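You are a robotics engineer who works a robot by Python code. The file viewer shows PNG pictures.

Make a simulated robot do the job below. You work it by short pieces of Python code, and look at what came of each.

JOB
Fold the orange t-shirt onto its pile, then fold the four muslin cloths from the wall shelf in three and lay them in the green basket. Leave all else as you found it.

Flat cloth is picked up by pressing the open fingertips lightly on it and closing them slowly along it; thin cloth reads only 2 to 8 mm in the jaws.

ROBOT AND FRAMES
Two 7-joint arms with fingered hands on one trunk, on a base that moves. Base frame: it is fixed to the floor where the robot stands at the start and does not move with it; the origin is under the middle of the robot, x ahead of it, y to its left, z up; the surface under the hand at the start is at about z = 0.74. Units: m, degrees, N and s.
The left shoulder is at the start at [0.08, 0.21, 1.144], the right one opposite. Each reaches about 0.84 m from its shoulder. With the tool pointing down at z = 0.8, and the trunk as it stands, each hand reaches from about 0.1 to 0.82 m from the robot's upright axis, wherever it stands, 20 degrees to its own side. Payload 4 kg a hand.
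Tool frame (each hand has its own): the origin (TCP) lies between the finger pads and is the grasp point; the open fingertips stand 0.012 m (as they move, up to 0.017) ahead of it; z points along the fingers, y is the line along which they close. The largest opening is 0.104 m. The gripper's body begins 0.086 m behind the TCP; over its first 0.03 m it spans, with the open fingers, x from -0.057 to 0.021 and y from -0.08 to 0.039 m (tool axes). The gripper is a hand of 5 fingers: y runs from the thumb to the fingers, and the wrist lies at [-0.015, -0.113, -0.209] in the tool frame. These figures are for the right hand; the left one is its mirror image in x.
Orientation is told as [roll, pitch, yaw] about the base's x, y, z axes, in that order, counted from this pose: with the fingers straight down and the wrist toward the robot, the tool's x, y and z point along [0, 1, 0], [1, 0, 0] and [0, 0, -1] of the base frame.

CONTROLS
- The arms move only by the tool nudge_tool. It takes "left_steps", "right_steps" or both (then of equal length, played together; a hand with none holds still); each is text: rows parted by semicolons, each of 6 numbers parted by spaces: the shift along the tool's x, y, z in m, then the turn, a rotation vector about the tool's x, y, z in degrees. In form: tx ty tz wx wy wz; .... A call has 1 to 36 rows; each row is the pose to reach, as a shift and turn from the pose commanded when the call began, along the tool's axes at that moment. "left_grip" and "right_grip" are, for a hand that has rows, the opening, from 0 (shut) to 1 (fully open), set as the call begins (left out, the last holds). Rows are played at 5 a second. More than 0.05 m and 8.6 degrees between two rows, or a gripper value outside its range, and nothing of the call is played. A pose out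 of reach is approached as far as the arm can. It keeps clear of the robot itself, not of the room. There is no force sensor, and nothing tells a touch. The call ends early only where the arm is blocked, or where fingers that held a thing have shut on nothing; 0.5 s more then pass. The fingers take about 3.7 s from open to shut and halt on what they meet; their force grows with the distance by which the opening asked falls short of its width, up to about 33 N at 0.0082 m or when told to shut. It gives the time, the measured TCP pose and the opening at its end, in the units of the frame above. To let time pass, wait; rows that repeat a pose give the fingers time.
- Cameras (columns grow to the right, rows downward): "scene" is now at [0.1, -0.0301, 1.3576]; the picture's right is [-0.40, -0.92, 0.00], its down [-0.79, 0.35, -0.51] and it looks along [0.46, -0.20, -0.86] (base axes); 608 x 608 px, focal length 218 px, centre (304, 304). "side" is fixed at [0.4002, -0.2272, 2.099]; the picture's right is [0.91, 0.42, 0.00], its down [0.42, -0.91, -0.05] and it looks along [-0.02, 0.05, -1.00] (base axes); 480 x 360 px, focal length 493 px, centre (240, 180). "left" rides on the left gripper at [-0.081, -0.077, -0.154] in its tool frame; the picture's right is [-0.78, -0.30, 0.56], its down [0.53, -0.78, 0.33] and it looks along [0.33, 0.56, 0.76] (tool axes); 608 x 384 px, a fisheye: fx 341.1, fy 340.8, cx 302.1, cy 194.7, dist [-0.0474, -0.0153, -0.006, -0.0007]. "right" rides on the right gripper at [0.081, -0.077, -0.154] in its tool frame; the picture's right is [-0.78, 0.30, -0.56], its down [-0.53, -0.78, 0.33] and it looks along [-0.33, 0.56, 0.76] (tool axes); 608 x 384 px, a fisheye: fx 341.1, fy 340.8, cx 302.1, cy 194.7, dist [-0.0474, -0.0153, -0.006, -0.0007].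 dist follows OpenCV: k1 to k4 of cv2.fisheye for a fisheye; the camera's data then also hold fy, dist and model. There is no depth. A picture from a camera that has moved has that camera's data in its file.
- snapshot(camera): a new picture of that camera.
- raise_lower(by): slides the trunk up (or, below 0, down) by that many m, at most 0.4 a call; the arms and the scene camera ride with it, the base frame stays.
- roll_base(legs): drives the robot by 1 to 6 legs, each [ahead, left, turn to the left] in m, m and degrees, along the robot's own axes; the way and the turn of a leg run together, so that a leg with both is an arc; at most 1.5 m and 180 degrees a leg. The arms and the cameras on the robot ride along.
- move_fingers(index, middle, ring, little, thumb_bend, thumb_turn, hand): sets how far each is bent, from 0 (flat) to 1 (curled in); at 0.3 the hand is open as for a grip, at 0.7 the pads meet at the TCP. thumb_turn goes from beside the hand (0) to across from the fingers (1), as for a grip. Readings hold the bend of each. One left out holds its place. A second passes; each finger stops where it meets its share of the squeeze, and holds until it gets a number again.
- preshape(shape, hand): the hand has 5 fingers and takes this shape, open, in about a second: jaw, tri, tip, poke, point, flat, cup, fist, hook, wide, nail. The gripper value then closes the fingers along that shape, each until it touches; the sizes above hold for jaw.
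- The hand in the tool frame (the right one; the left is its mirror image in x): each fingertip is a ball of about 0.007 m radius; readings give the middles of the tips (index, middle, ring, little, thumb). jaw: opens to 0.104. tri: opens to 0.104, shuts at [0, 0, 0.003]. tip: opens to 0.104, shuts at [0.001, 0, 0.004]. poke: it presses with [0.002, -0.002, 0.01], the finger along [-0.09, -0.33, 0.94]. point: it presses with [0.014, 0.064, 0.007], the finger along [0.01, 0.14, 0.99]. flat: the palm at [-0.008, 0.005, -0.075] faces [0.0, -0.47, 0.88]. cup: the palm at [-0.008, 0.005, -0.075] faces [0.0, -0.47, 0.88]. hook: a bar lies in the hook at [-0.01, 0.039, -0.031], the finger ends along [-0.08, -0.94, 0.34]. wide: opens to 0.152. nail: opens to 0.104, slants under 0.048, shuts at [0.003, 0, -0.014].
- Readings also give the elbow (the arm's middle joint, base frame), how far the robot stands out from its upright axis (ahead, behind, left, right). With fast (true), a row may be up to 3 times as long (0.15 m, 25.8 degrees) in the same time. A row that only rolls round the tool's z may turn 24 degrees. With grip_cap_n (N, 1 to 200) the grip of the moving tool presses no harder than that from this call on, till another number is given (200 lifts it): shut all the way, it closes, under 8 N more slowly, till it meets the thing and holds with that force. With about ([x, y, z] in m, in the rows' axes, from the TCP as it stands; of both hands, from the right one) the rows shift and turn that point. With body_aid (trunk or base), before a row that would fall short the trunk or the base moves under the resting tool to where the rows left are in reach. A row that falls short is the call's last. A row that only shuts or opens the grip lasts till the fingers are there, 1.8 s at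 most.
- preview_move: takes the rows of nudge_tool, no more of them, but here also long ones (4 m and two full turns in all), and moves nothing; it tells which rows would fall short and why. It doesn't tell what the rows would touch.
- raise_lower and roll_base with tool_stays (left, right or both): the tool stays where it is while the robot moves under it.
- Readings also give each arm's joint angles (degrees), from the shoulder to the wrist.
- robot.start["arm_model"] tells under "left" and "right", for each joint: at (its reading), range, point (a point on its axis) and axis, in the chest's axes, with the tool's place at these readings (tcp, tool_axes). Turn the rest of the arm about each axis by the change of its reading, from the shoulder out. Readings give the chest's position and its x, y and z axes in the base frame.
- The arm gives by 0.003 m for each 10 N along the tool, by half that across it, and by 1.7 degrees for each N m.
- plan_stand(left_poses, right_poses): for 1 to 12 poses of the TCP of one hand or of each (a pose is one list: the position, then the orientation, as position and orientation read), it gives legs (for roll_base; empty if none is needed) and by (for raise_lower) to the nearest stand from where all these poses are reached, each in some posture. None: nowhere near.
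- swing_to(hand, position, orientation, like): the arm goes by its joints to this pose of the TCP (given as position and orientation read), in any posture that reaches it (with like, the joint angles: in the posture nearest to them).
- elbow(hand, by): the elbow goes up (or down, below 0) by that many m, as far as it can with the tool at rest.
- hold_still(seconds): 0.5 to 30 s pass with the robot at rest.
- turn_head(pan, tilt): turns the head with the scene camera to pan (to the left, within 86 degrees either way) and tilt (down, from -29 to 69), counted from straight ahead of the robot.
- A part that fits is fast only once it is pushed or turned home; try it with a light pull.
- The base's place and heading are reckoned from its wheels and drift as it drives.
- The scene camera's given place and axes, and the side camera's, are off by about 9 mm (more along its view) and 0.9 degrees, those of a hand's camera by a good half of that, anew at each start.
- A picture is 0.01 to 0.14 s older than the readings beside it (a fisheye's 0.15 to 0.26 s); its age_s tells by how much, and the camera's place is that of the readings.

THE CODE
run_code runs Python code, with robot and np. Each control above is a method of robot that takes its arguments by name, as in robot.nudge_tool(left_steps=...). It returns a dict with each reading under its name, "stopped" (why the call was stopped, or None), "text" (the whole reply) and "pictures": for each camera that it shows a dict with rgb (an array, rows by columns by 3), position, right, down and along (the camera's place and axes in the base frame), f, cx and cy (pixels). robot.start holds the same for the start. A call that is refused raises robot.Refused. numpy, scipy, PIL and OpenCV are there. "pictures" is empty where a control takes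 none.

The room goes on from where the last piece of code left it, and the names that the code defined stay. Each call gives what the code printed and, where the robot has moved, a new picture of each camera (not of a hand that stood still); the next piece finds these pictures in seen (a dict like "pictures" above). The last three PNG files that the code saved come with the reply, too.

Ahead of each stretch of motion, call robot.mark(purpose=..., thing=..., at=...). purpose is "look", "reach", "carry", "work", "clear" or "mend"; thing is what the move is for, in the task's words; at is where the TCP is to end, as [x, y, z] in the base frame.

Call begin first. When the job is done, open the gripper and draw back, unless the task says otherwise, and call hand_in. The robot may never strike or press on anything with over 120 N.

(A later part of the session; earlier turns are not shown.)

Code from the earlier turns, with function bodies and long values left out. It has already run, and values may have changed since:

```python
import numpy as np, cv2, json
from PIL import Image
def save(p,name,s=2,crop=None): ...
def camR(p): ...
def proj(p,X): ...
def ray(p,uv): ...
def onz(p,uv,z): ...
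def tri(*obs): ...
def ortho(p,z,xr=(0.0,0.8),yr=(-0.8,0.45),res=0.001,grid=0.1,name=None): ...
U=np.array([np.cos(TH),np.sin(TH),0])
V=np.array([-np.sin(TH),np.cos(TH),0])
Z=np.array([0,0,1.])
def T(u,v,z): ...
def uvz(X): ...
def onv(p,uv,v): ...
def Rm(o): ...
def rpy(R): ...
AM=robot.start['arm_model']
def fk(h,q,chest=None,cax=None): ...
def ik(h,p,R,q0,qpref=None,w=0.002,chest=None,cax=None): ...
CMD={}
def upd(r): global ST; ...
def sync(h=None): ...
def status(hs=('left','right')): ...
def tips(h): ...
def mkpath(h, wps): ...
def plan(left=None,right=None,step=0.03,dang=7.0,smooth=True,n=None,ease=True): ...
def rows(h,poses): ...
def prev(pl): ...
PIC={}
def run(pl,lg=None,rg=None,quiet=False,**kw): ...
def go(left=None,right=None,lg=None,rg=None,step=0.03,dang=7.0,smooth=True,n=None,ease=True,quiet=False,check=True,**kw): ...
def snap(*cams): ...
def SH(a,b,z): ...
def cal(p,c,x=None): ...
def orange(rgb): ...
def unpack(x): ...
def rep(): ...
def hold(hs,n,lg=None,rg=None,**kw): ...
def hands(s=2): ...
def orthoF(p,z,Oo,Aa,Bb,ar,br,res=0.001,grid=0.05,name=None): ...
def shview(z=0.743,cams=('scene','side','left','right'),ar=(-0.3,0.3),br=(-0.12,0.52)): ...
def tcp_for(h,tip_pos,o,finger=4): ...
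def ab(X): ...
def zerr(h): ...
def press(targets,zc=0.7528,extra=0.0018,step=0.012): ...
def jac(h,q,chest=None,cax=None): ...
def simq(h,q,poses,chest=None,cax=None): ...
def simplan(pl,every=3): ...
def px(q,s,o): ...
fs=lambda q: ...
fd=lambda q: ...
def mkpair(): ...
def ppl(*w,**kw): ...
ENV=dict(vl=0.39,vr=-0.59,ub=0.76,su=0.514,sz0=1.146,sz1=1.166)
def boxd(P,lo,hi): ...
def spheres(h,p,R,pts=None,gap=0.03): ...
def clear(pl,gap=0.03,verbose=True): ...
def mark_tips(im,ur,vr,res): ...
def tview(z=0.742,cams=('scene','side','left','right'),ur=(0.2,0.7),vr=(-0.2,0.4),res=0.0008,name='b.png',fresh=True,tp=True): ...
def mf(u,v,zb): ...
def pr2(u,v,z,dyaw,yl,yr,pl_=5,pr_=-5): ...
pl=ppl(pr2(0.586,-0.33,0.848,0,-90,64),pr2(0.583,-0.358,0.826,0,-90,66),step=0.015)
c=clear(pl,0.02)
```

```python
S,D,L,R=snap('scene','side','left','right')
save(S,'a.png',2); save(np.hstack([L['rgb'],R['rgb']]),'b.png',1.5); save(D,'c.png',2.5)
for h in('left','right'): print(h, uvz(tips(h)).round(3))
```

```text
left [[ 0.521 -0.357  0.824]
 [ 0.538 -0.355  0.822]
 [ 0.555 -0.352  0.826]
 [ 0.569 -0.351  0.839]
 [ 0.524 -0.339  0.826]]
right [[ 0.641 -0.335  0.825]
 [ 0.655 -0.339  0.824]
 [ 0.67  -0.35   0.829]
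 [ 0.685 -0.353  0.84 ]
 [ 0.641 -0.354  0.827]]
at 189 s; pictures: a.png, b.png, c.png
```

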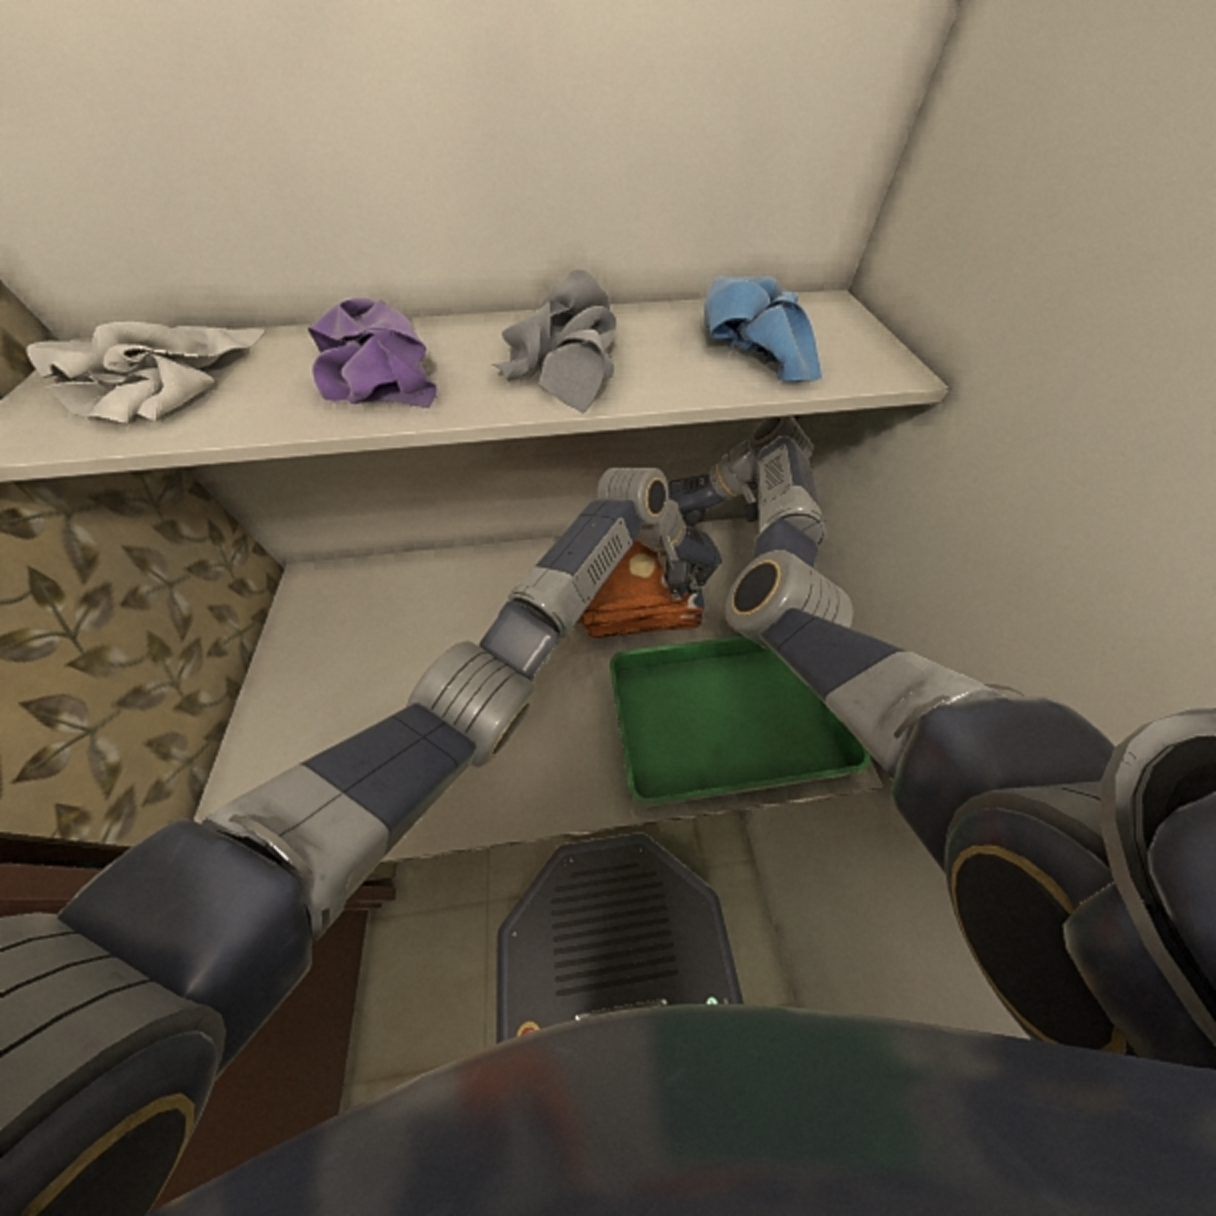

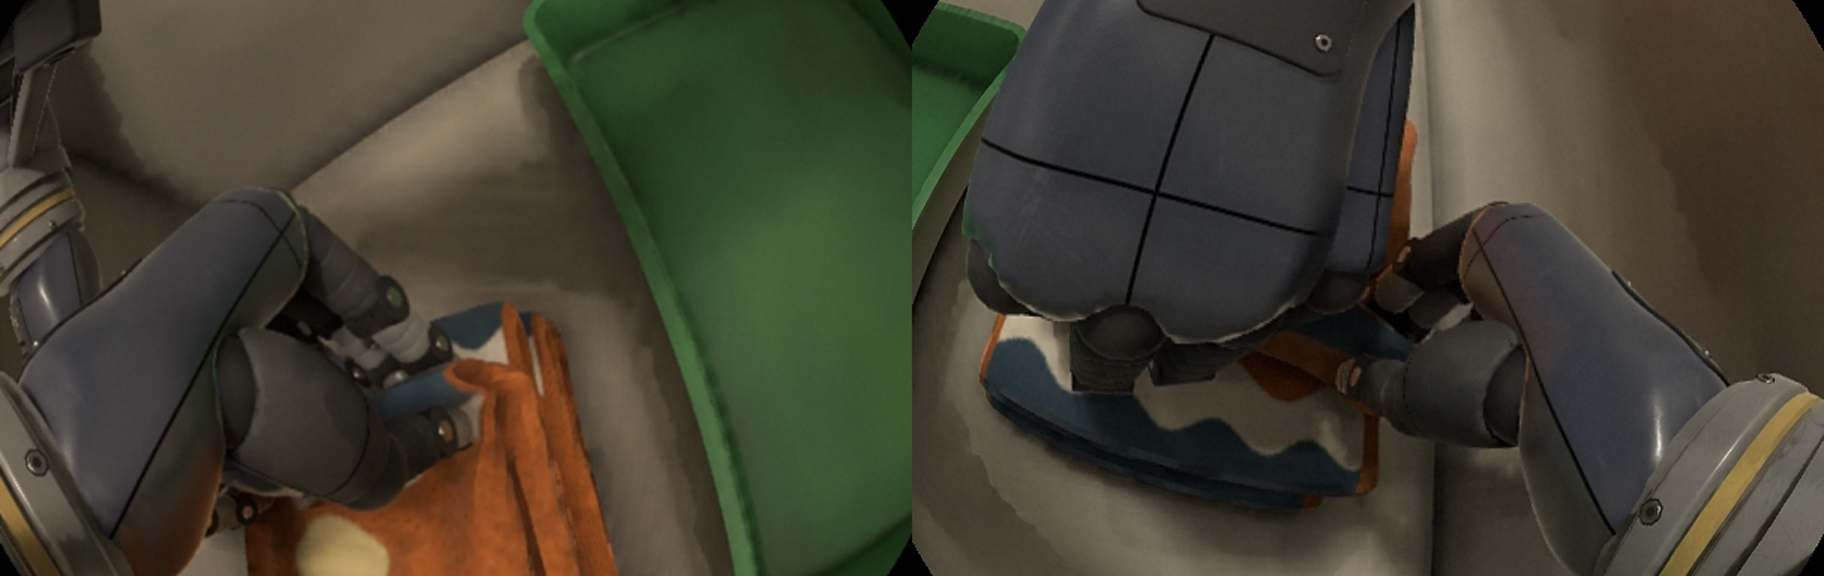

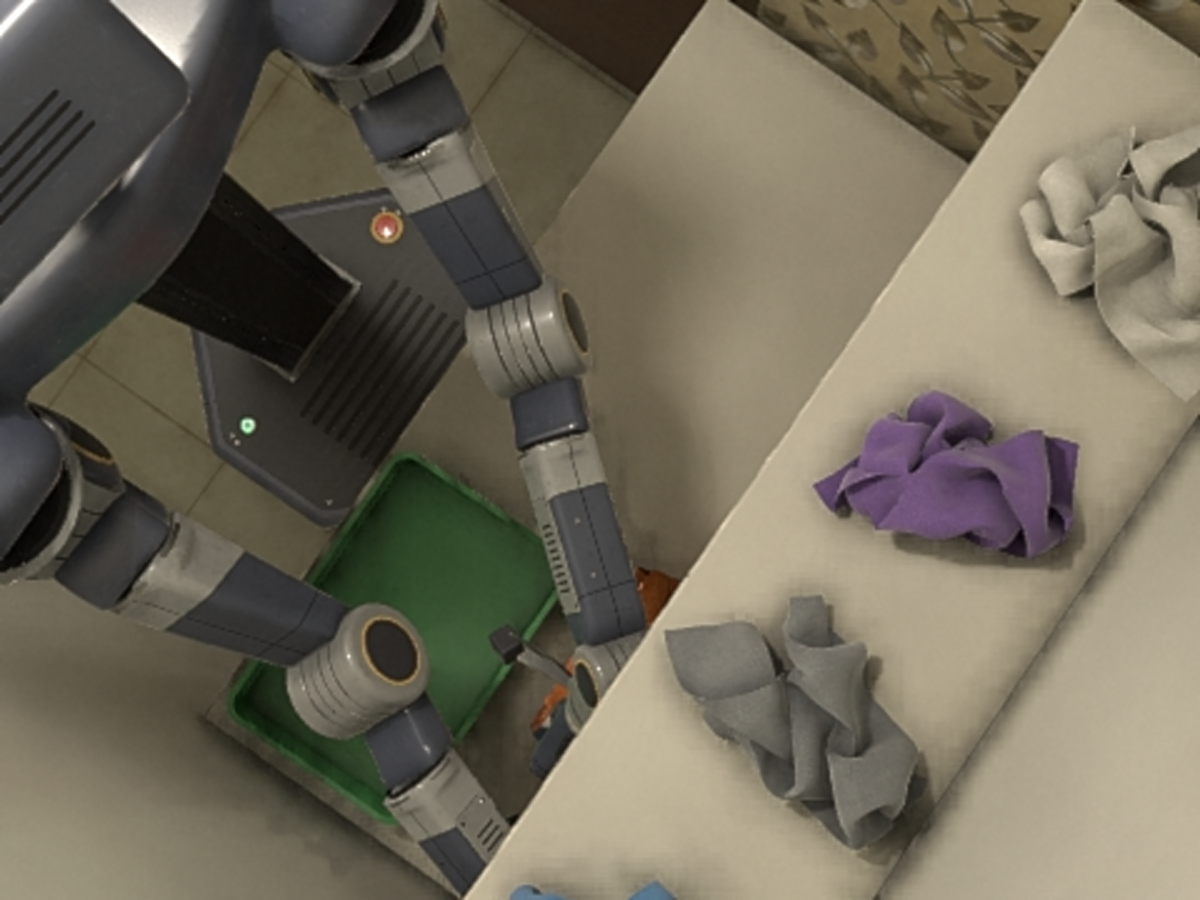

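```python
pL,RL=CMD['left']; pR,RR=CMD['right']
robot.mark(purpose='clear',thing='orange t-shirt',at=list(pL+[0,0,0.032]))
hold(['left','right'],1,0.38,0.38)
status()
pl=plan(left=[(pL+Z*0.033-0.006*U,None)],right=[(pR+Z*0.033,None)],step=0.012)
clear(pl,0.04); print(prev(pl))
hands()
```

```text
t 190.8 stopped None chest z 1.2024
left pos [ 0.46  -0.438  0.827] err mm [0.3 1.8 0.5] rpy [0.1, 4.9, -90.0] gap 0.0403 elbow uvz [ 0.292 -0.066  1.017] q [-28.2, 55.5, -17.3, 37.8, 36.3, -68.1, -45.4]
right pos [ 0.57  -0.459  0.826] err mm [0.4 2.6 0.4] rpy [-0.2, -5.1, 66.1] gap 0.0391 elbow uvz [ 0.336 -0.382  1.046] q [3.3, 61.6, 35.9, 25.8, 10.7, -87.5, -97.9]
left end q [-28.  57. -18.  42.  36. -73. -42.] joint margin 35 (j4,row 0)
right end q [  3.  63.  36.  30.  10. -92. -95.] joint margin 23 (j6,row 3)
{'Rwall': (0.047, 'right', 'wrist', 0), 'shelf': (0.016, 'left', 'wrist', 3), 'self': (0.014, 'hand', 'thumb', 0)}
preview 4 rows: every row is in reach
True
at 191 s; pictures: scene, right, left, side, a.png
```

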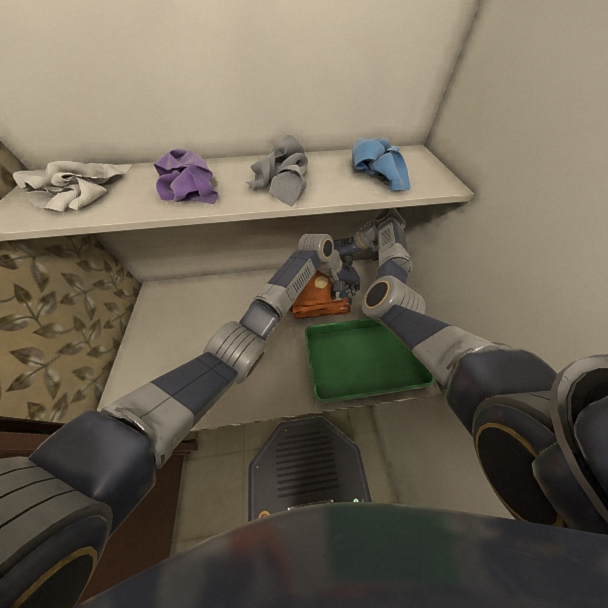

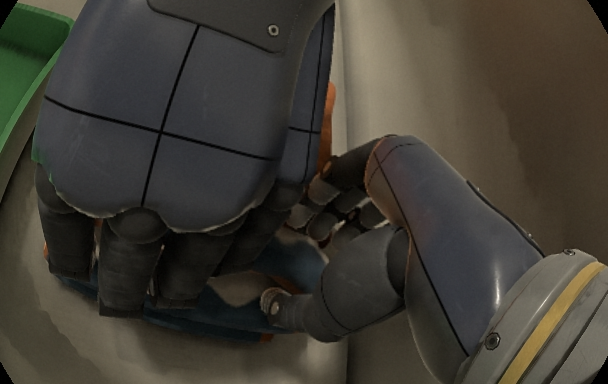

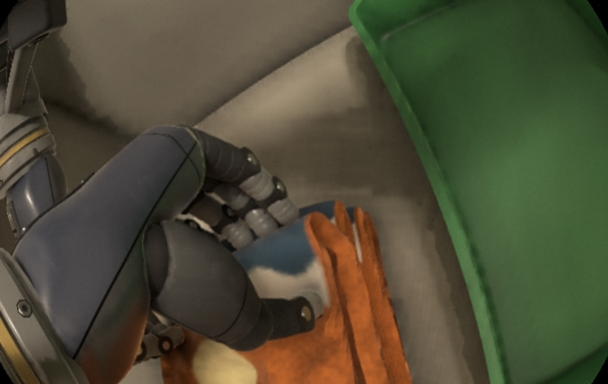

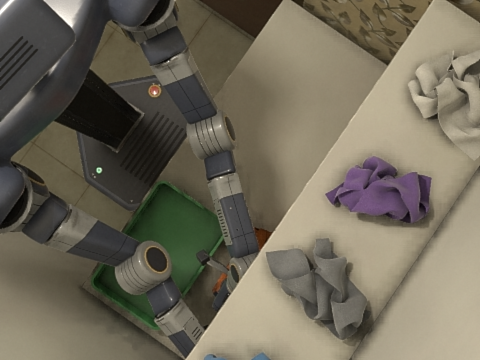

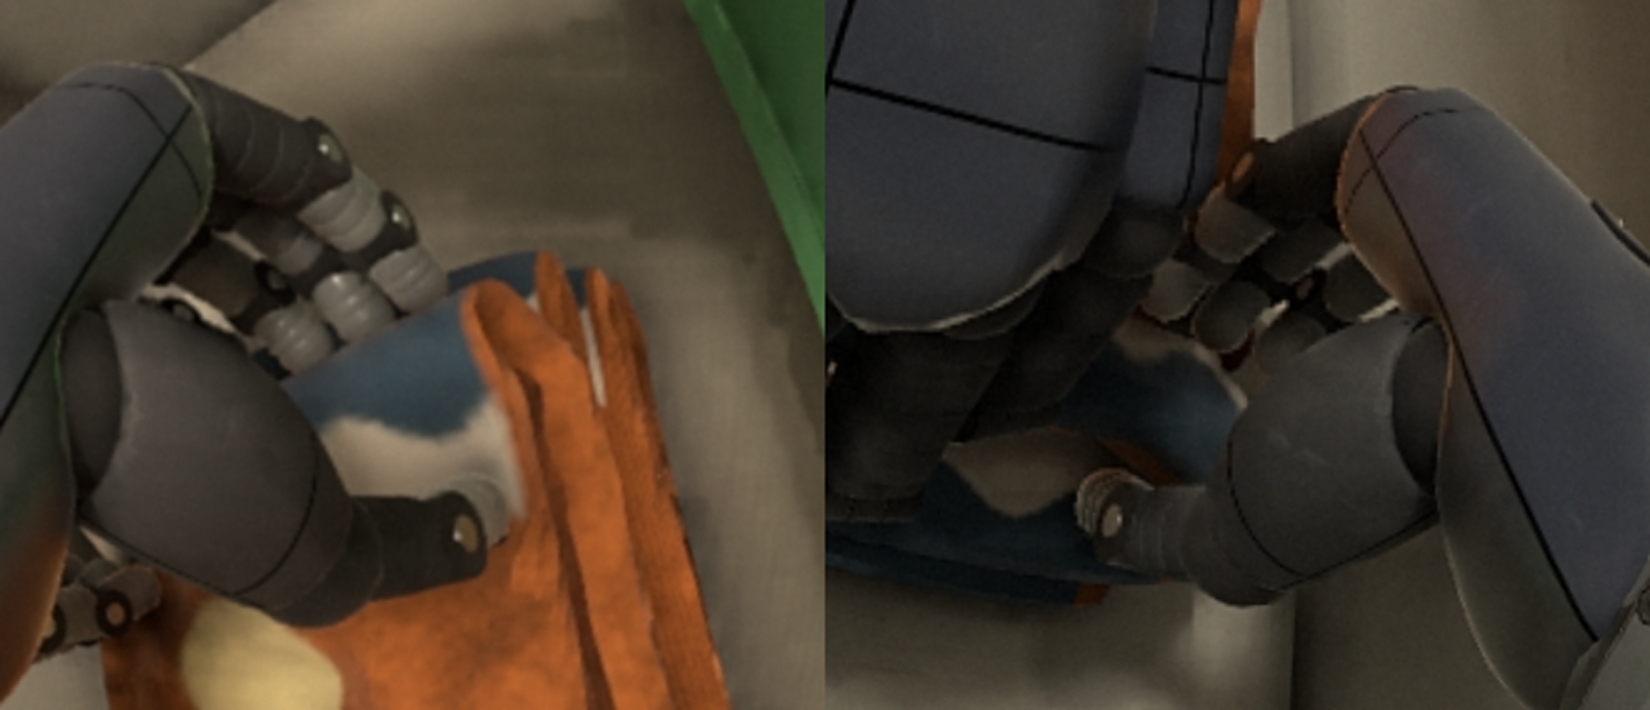

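```python
pl=plan(left=[(pL+Z*0.033-0.006*U-0.006*V,None)],right=[(pR+Z*0.033-0.006*V,None)],step=0.012)
clear(pl,0.04)
if prev(pl): run(pl)
hands()
S,=snap('scene'); save(S,'b.png',5,crop=(260,230,420,350))
```

```text
left end q [-29.  57. -18.  41.  36. -72. -42.] joint margin 35 (j4,row 0)
right end q [  3.  63.  36.  29.  10. -92. -96.] joint margin 23 (j6,row 3)
{'Rwall': (0.041, 'right', 'wrist', 3), 'shelf': (0.016, 'left', 'wrist', 3), 'self': (0.014, 'hand', 'thumb', 0)}
preview 4 rows: every row is in reach
t 192.4 stopped None chest z 1.2024
left pos [ 0.453 -0.443  0.86 ] err mm [0.3 1.7 0.7] rpy [0.2, 4.9, -90.0] gap 0.0403 elbow uvz [ 0.295 -0.068  1.021] q [-28.4, 56.6, -17.6, 42.5, 35.4, -72.6, -41.7]
right pos [ 0.569 -0.465  0.86 ] err mm [0.5 2.5 1.2] rpy [-0.2, -5.1, 66.1] gap 0.0391 elbow uvz [ 0.339 -0.379  1.05 ] q [2.6, 62.7, 35.5, 31.0, 10.8, -92.8, -95.5]
at 192 s; pictures: scene, right, left, side, a.png, b.png
```

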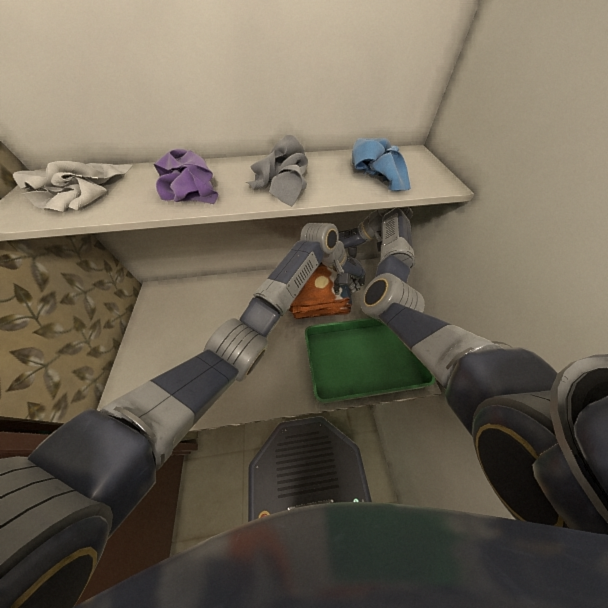

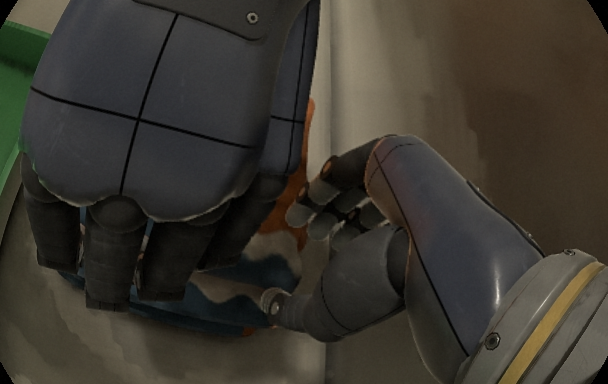

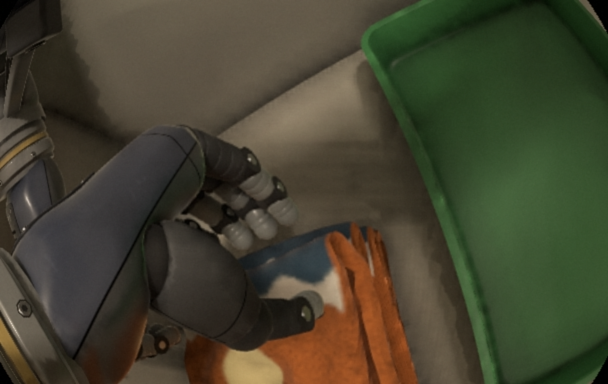

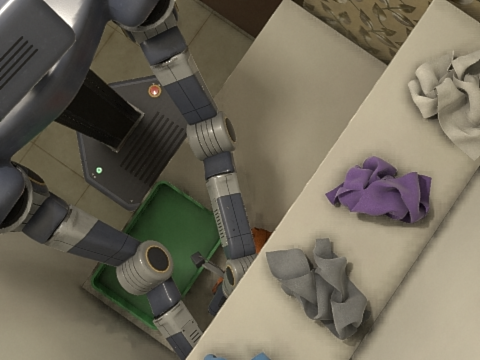

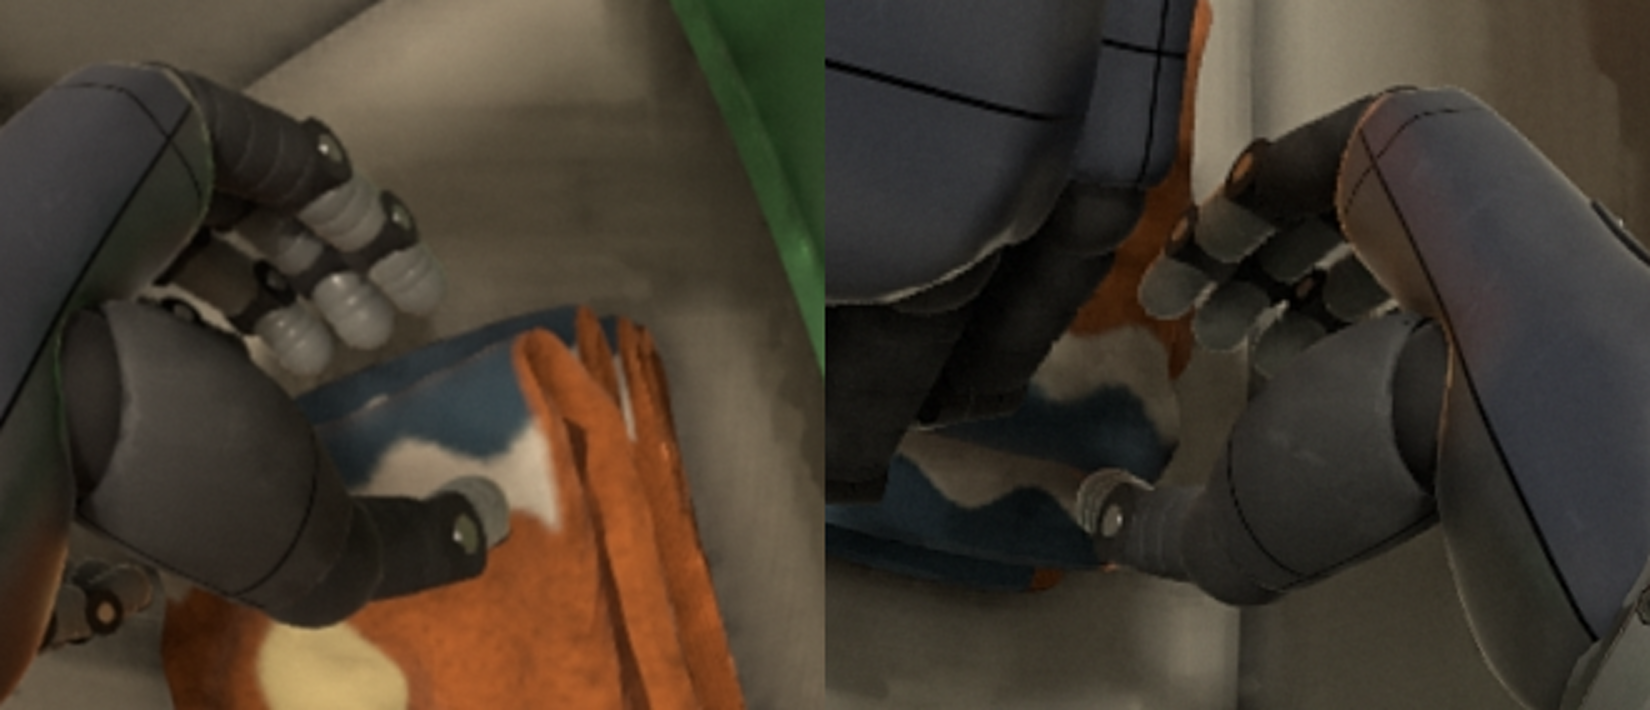

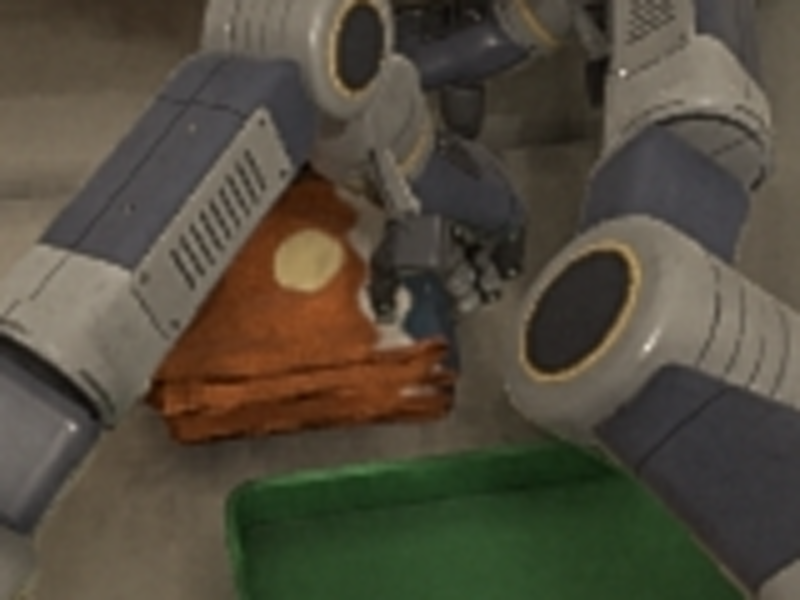

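```python
ENV['pz']=0.83
print(AM['left']['range'], AM['right']['range'])
pl=plan(left=[(T(0.44,-0.33,0.862),(0,2,-85)),(T(0.385,-0.20,0.885),(0,-4,-65)),(T(0.36,-0.03,0.93),(0,-10,-40))],
        right=[(T(0.60,-0.372,0.862),(0,-5,62)),(T(0.50,-0.385,0.865),(0,-7,42)),(T(0.39,-0.40,0.93),(0,-12,15))],step=0.035,dang=7.5)
clear(pl,0.04); print(prev(pl))
```

```text
[[-107.0, 107.0], [-66.0, 124.0], [-147.0, 147.0], [2.0, 147.0], [-164.0, 164.0], [-115.0, 115.0], [-172.0, 172.0]] [[-107.0, 107.0], [-66.0, 124.0], [-147.0, 147.0], [2.0, 147.0], [-164.0, 164.0], [-115.0, 115.0], [-172.0, 172.0]]
left end q [  4.  -7.   2. 138.  26. -89. -27.] joint margin 9 (j4,row 13)
right end q [-37.   2.  67. 129.  37. -96. -40.] joint margin 10 (j6,row 6)
{'Rwall': (0.033, 'right', 'wrist', 5), 'shelf': (0.02, 'left', 'wrist', 0), 'self': (-0.001, 'cam', 'elbow', 2)}
preview 14 rows: every row is in reach
True
at 192 s; pictures: scene, side
```

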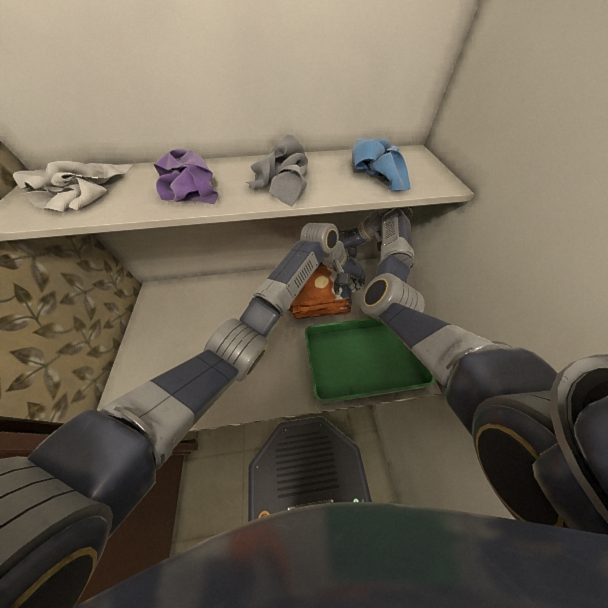

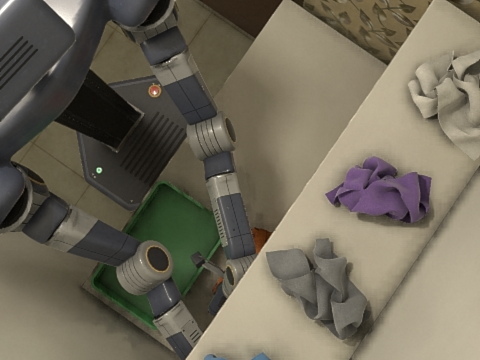

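```python
pl=plan(left=[(T(0.49,-0.28,0.864),(0,2,-83)),(T(0.44,-0.15,0.875),(0,-4,-63)),(T(0.41,-0.03,0.90),(0,-10,-42))],
        right=[(T(0.61,-0.365,0.862),(0,-5,60)),(T(0.52,-0.372,0.865),(0,-9,40)),(T(0.43,-0.39,0.90),(0,-14,12))],step=0.035,dang=7.5)
c=clear(pl,0.04); ok=prev(pl)
if ok and c>0.012:
    robot.mark(purpose='clear',thing='orange t-shirt',at=list(T(0.41,-0.03,0.90)))
    run(pl)
    S,L,R=snap('scene','left','right'); save(S,'a.png',6,crop=(250,220,410,350)); save(np.hstack([L['rgb'],R['rgb']]),'b.png',1.5)
```

```text
left end q [  7.  -1.  -1. 125.  27. -84. -31.] joint margin 22 (j4,row 11)
right end q [-44.  -2.  65. 122.  34. -80. -35.] joint margin 15 (j6,row 5)
{'Rwall': (0.042, 'right', 'wrist', 0), 'shelf': (0.016, 'left', 'wrist', 0), 'self': (0.031, 'hand', 'thumb', 0)}
preview 12 rows: every row is in reach
t 195.8 stopped None chest z 1.202
left pos [ 0.398 -0.096  0.9  ] err mm [-0.8  2.4 -0.2] rpy [-0.1, -10.0, -42.2] gap 0.0403 elbow uvz [0.054 0.039 0.903] q [6.6, -1.3, -0.1, 125.3, 27.5, -84.6, -31.5]
right pos [ 0.358 -0.455  0.9  ] err mm [-0.4  1.9  0.2] rpy [-0.3, -14.1, 12.1] gap 0.0391 elbow uvz [ 0.051 -0.381  0.903] q [-44.8, -2.6, 65.3, 122.5, 33.9, -79.8, -34.8]
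at 196 s; pictures: scene, right, left, side, a.png, b.png
```

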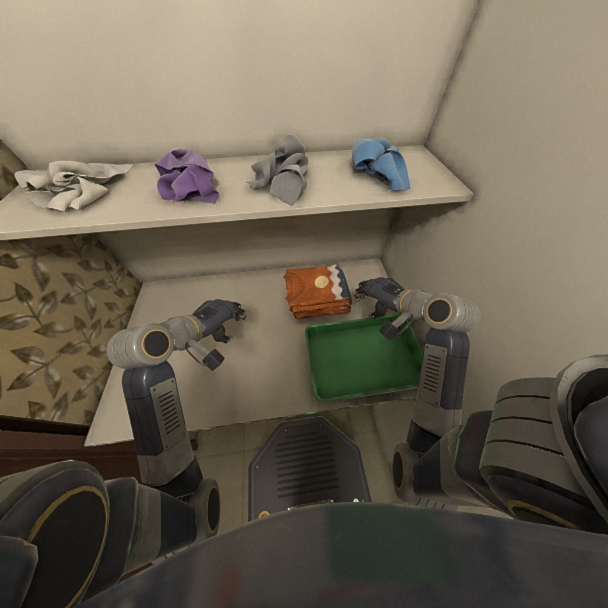

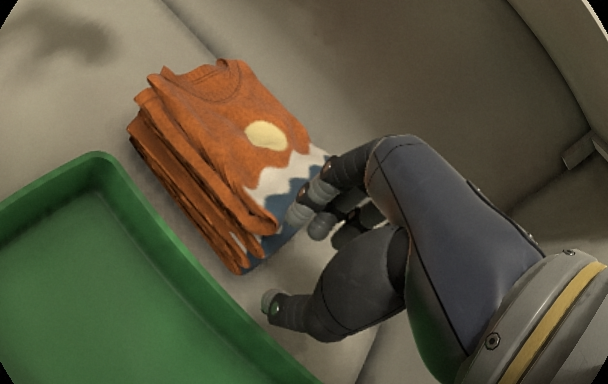

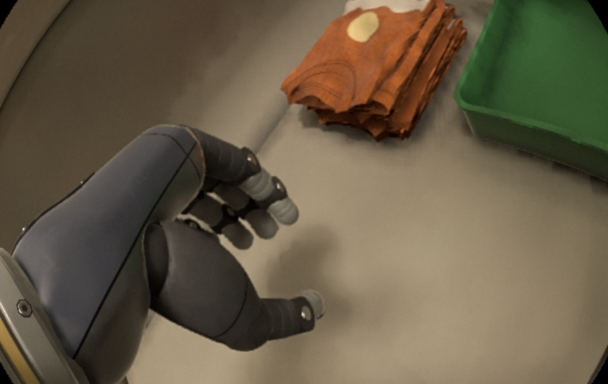

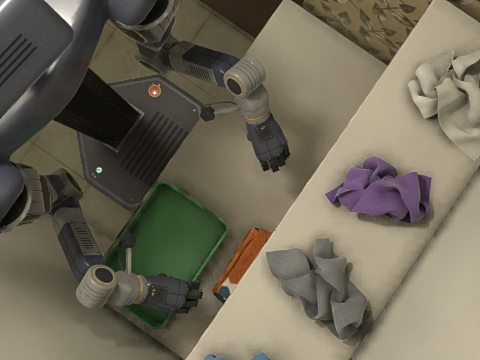

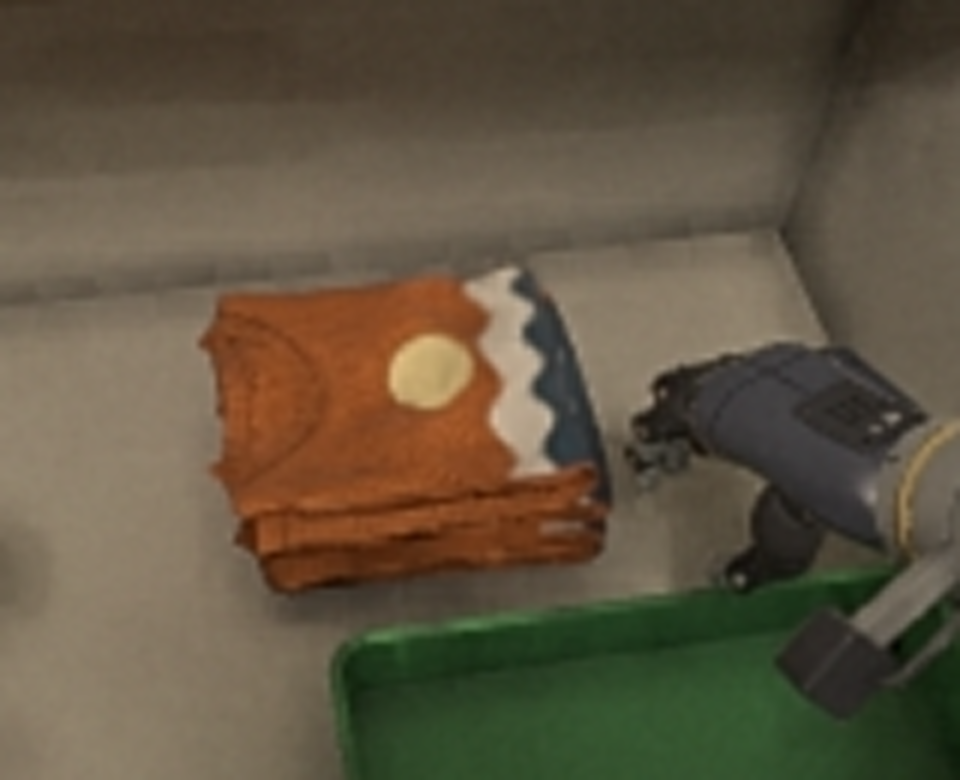

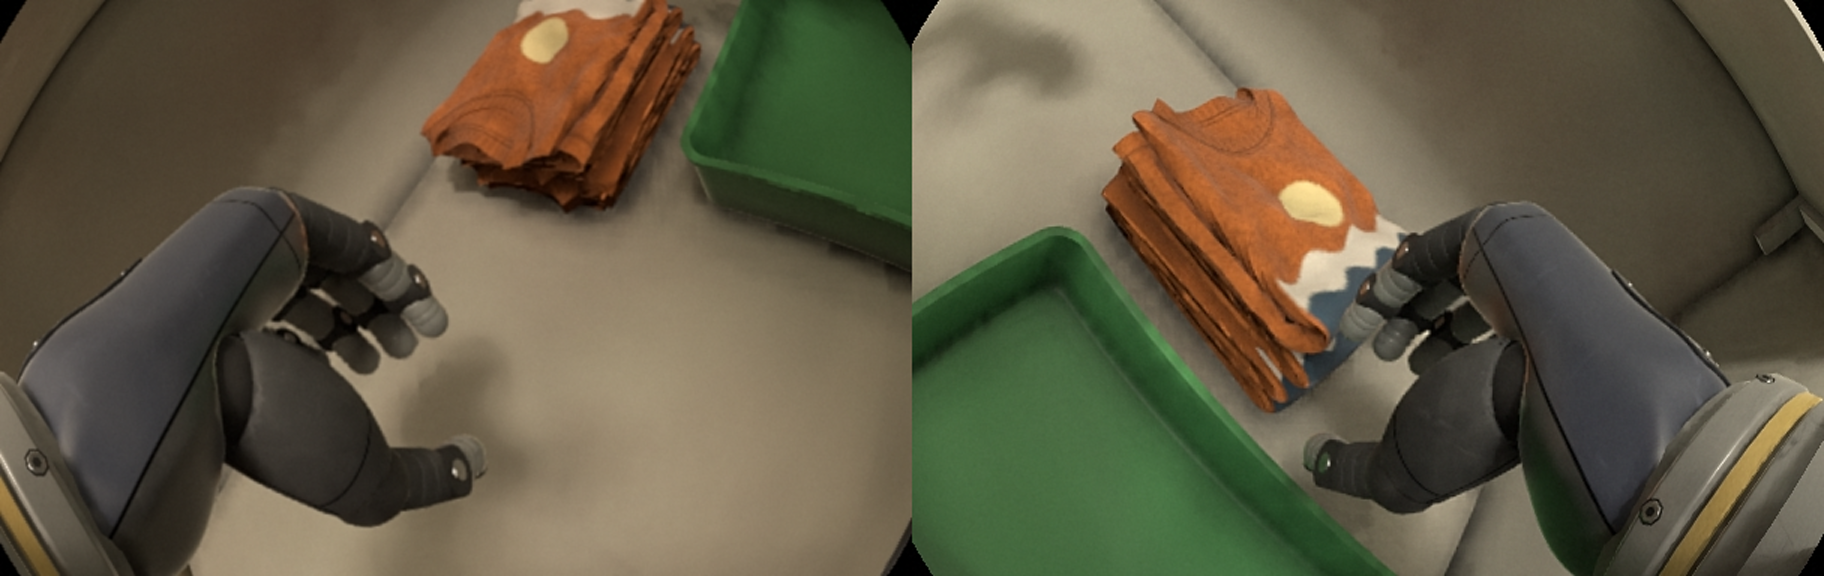

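```python
save(np.hstack([cv2.resize(PIC['left']['rgb'][0:170,260:490],None,fx=4,fy=4,interpolation=cv2.INTER_CUBIC)[:680,:900],cv2.resize(PIC['right']['rgb'][45:285,110:350],None,fx=2.84,fy=2.84,interpolation=cv2.INTER_CUBIC)[:680,:680]]),'a.png',1)
tview(0.828,cams=('scene','left','right'),ur=(0.44,0.74),vr=(-0.44,-0.11),res=0.0006)
Lc,Rc,Sc=cal(PIC['left'],'left'),cal(PIC['right'],'right'),cal(PIC['scene'],'scene')
for nm,a,b in [('far-left',(281,89),(237,60)),('collar near',(338,112),(164,66)),('collar far',(290,103),(218,58)),('sun',(363,26),(266,135))]:
    X,e=tri((Lc,a),(Rc,b)); print(nm,uvz(X).round(3),np.round(e,4))
```

```text
far-left [ 0.667 -0.188  0.824] [0.001 0.001]
collar near [ 0.547 -0.171  0.821] [0.001 0.001]
collar far [ 0.643 -0.174  0.817] [0.001 0.001]
sun [ 0.589 -0.302  0.83 ] [0. 0.]
at 196 s; pictures: a.png, b.png
```

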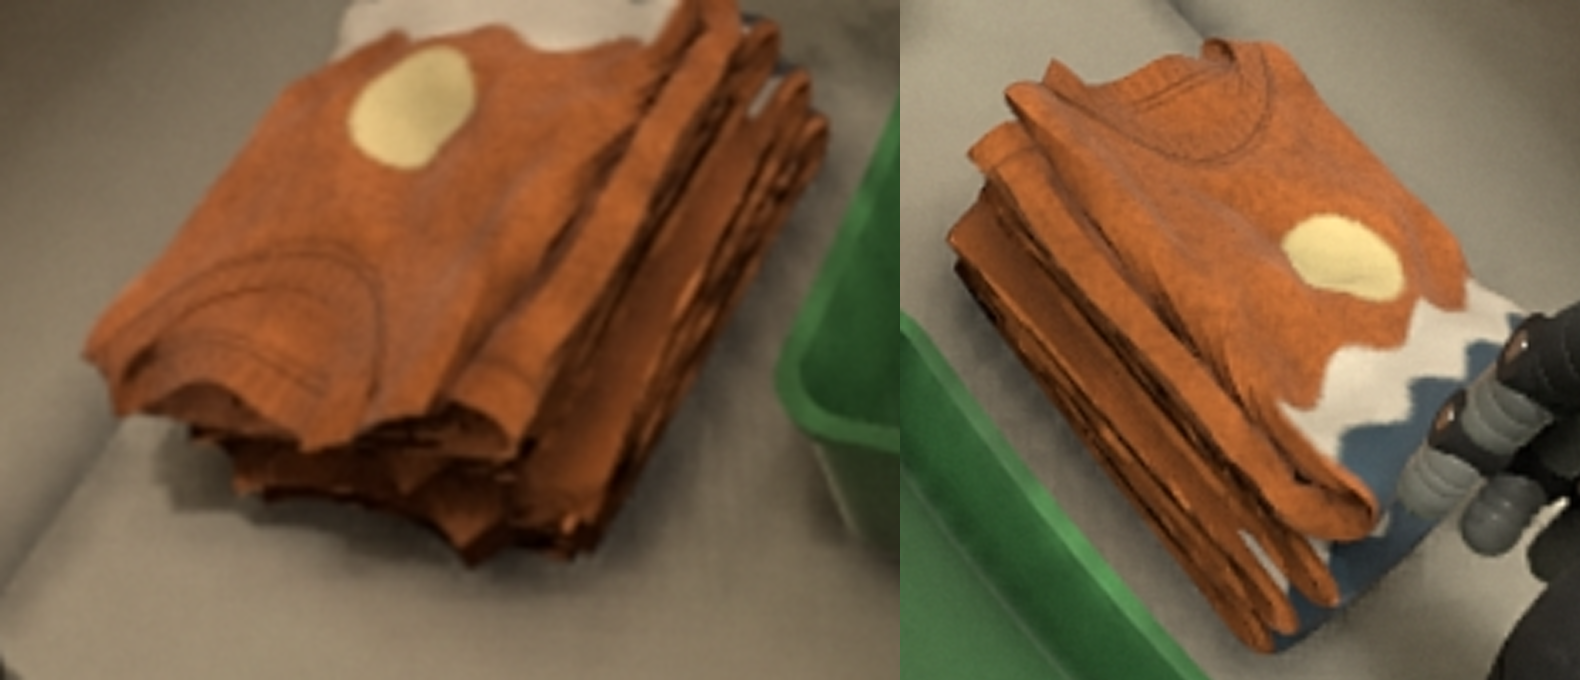

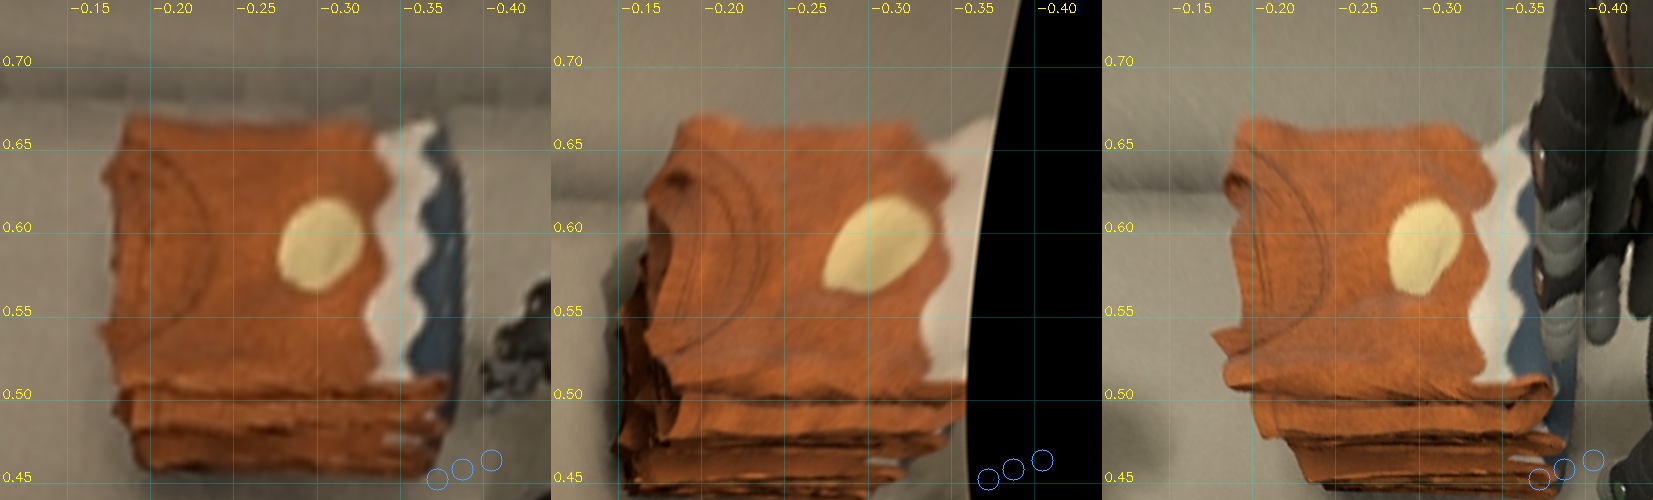

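```python
def snapN(c,n=6):
    ps=[robot.snapshot(camera=c)['pictures'][c] for _ in range(n)]
    p=dict(ps[-1]); p['rgb']=np.mean([q['rgb'].astype(float) for q in ps],0).round().astype(np.uint8); PIC[c]=p; return p
S0=snapN('scene'); D0=snapN('side')
def zoom(p,crop,s,grid=20,gam=1.0):
    im=p['rgb'][crop[1]:crop[3],crop[0]:crop[2]]
    if gam!=1: im=(255*(im/255.)**gam).astype(np.uint8)
    im=cv2.resize(np.ascontiguousarray(im),None,fx=s,fy=s,interpolation=cv2.INTER_LANCZOS4)
    if grid:
        for x in range(-(-crop[0]//grid)*grid,crop[2],grid):
            X=int((x-crop[0]+0.5)*s); cv2.line(im,(X,0),(X,8),(255,255,0),1); cv2.putText(im,str(x),(X+2,18),0,0.4,(255,255,0),1)
        for y in range(-(-crop[1]//grid)*grid,crop[3],grid):
            Y=int((y-crop[1]+0.5)*s); cv2.line(im,(0,Y),(8,Y),(255,255,0),1); cv2.putText(im,str(y),(10,Y+4),0,0.4,(255,255,0),1)
    return im
def out(name,*ims,ax=1):
    if ax==1:
        H=max(i.shape[0] for i in ims); ims=[np.pad(i,((0,H-i.shape[0]),(0,4),(0,0))) for i in ims]
    else:
        W=max(i.shape[1] for i in ims); ims=[np.pad(i,((0,4),(0,W-i.shape[1]),(0,0))) for i in ims]
    Image.fromarray(np.concatenate(ims,ax)).save(name)
out('a.png',zoom(S0,(0,130,230,225),7),zoom(S0,(220,120,450,215),7),ax=0)
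out('b.png',zoom(D0,(250,230,390,355),6),zoom(D0,(315,140,445,235),6))
out('c.png',zoom(D0,(395,35,480,170),6))
```

```text
at 196 s; pictures: a.png, b.png, c.png
```

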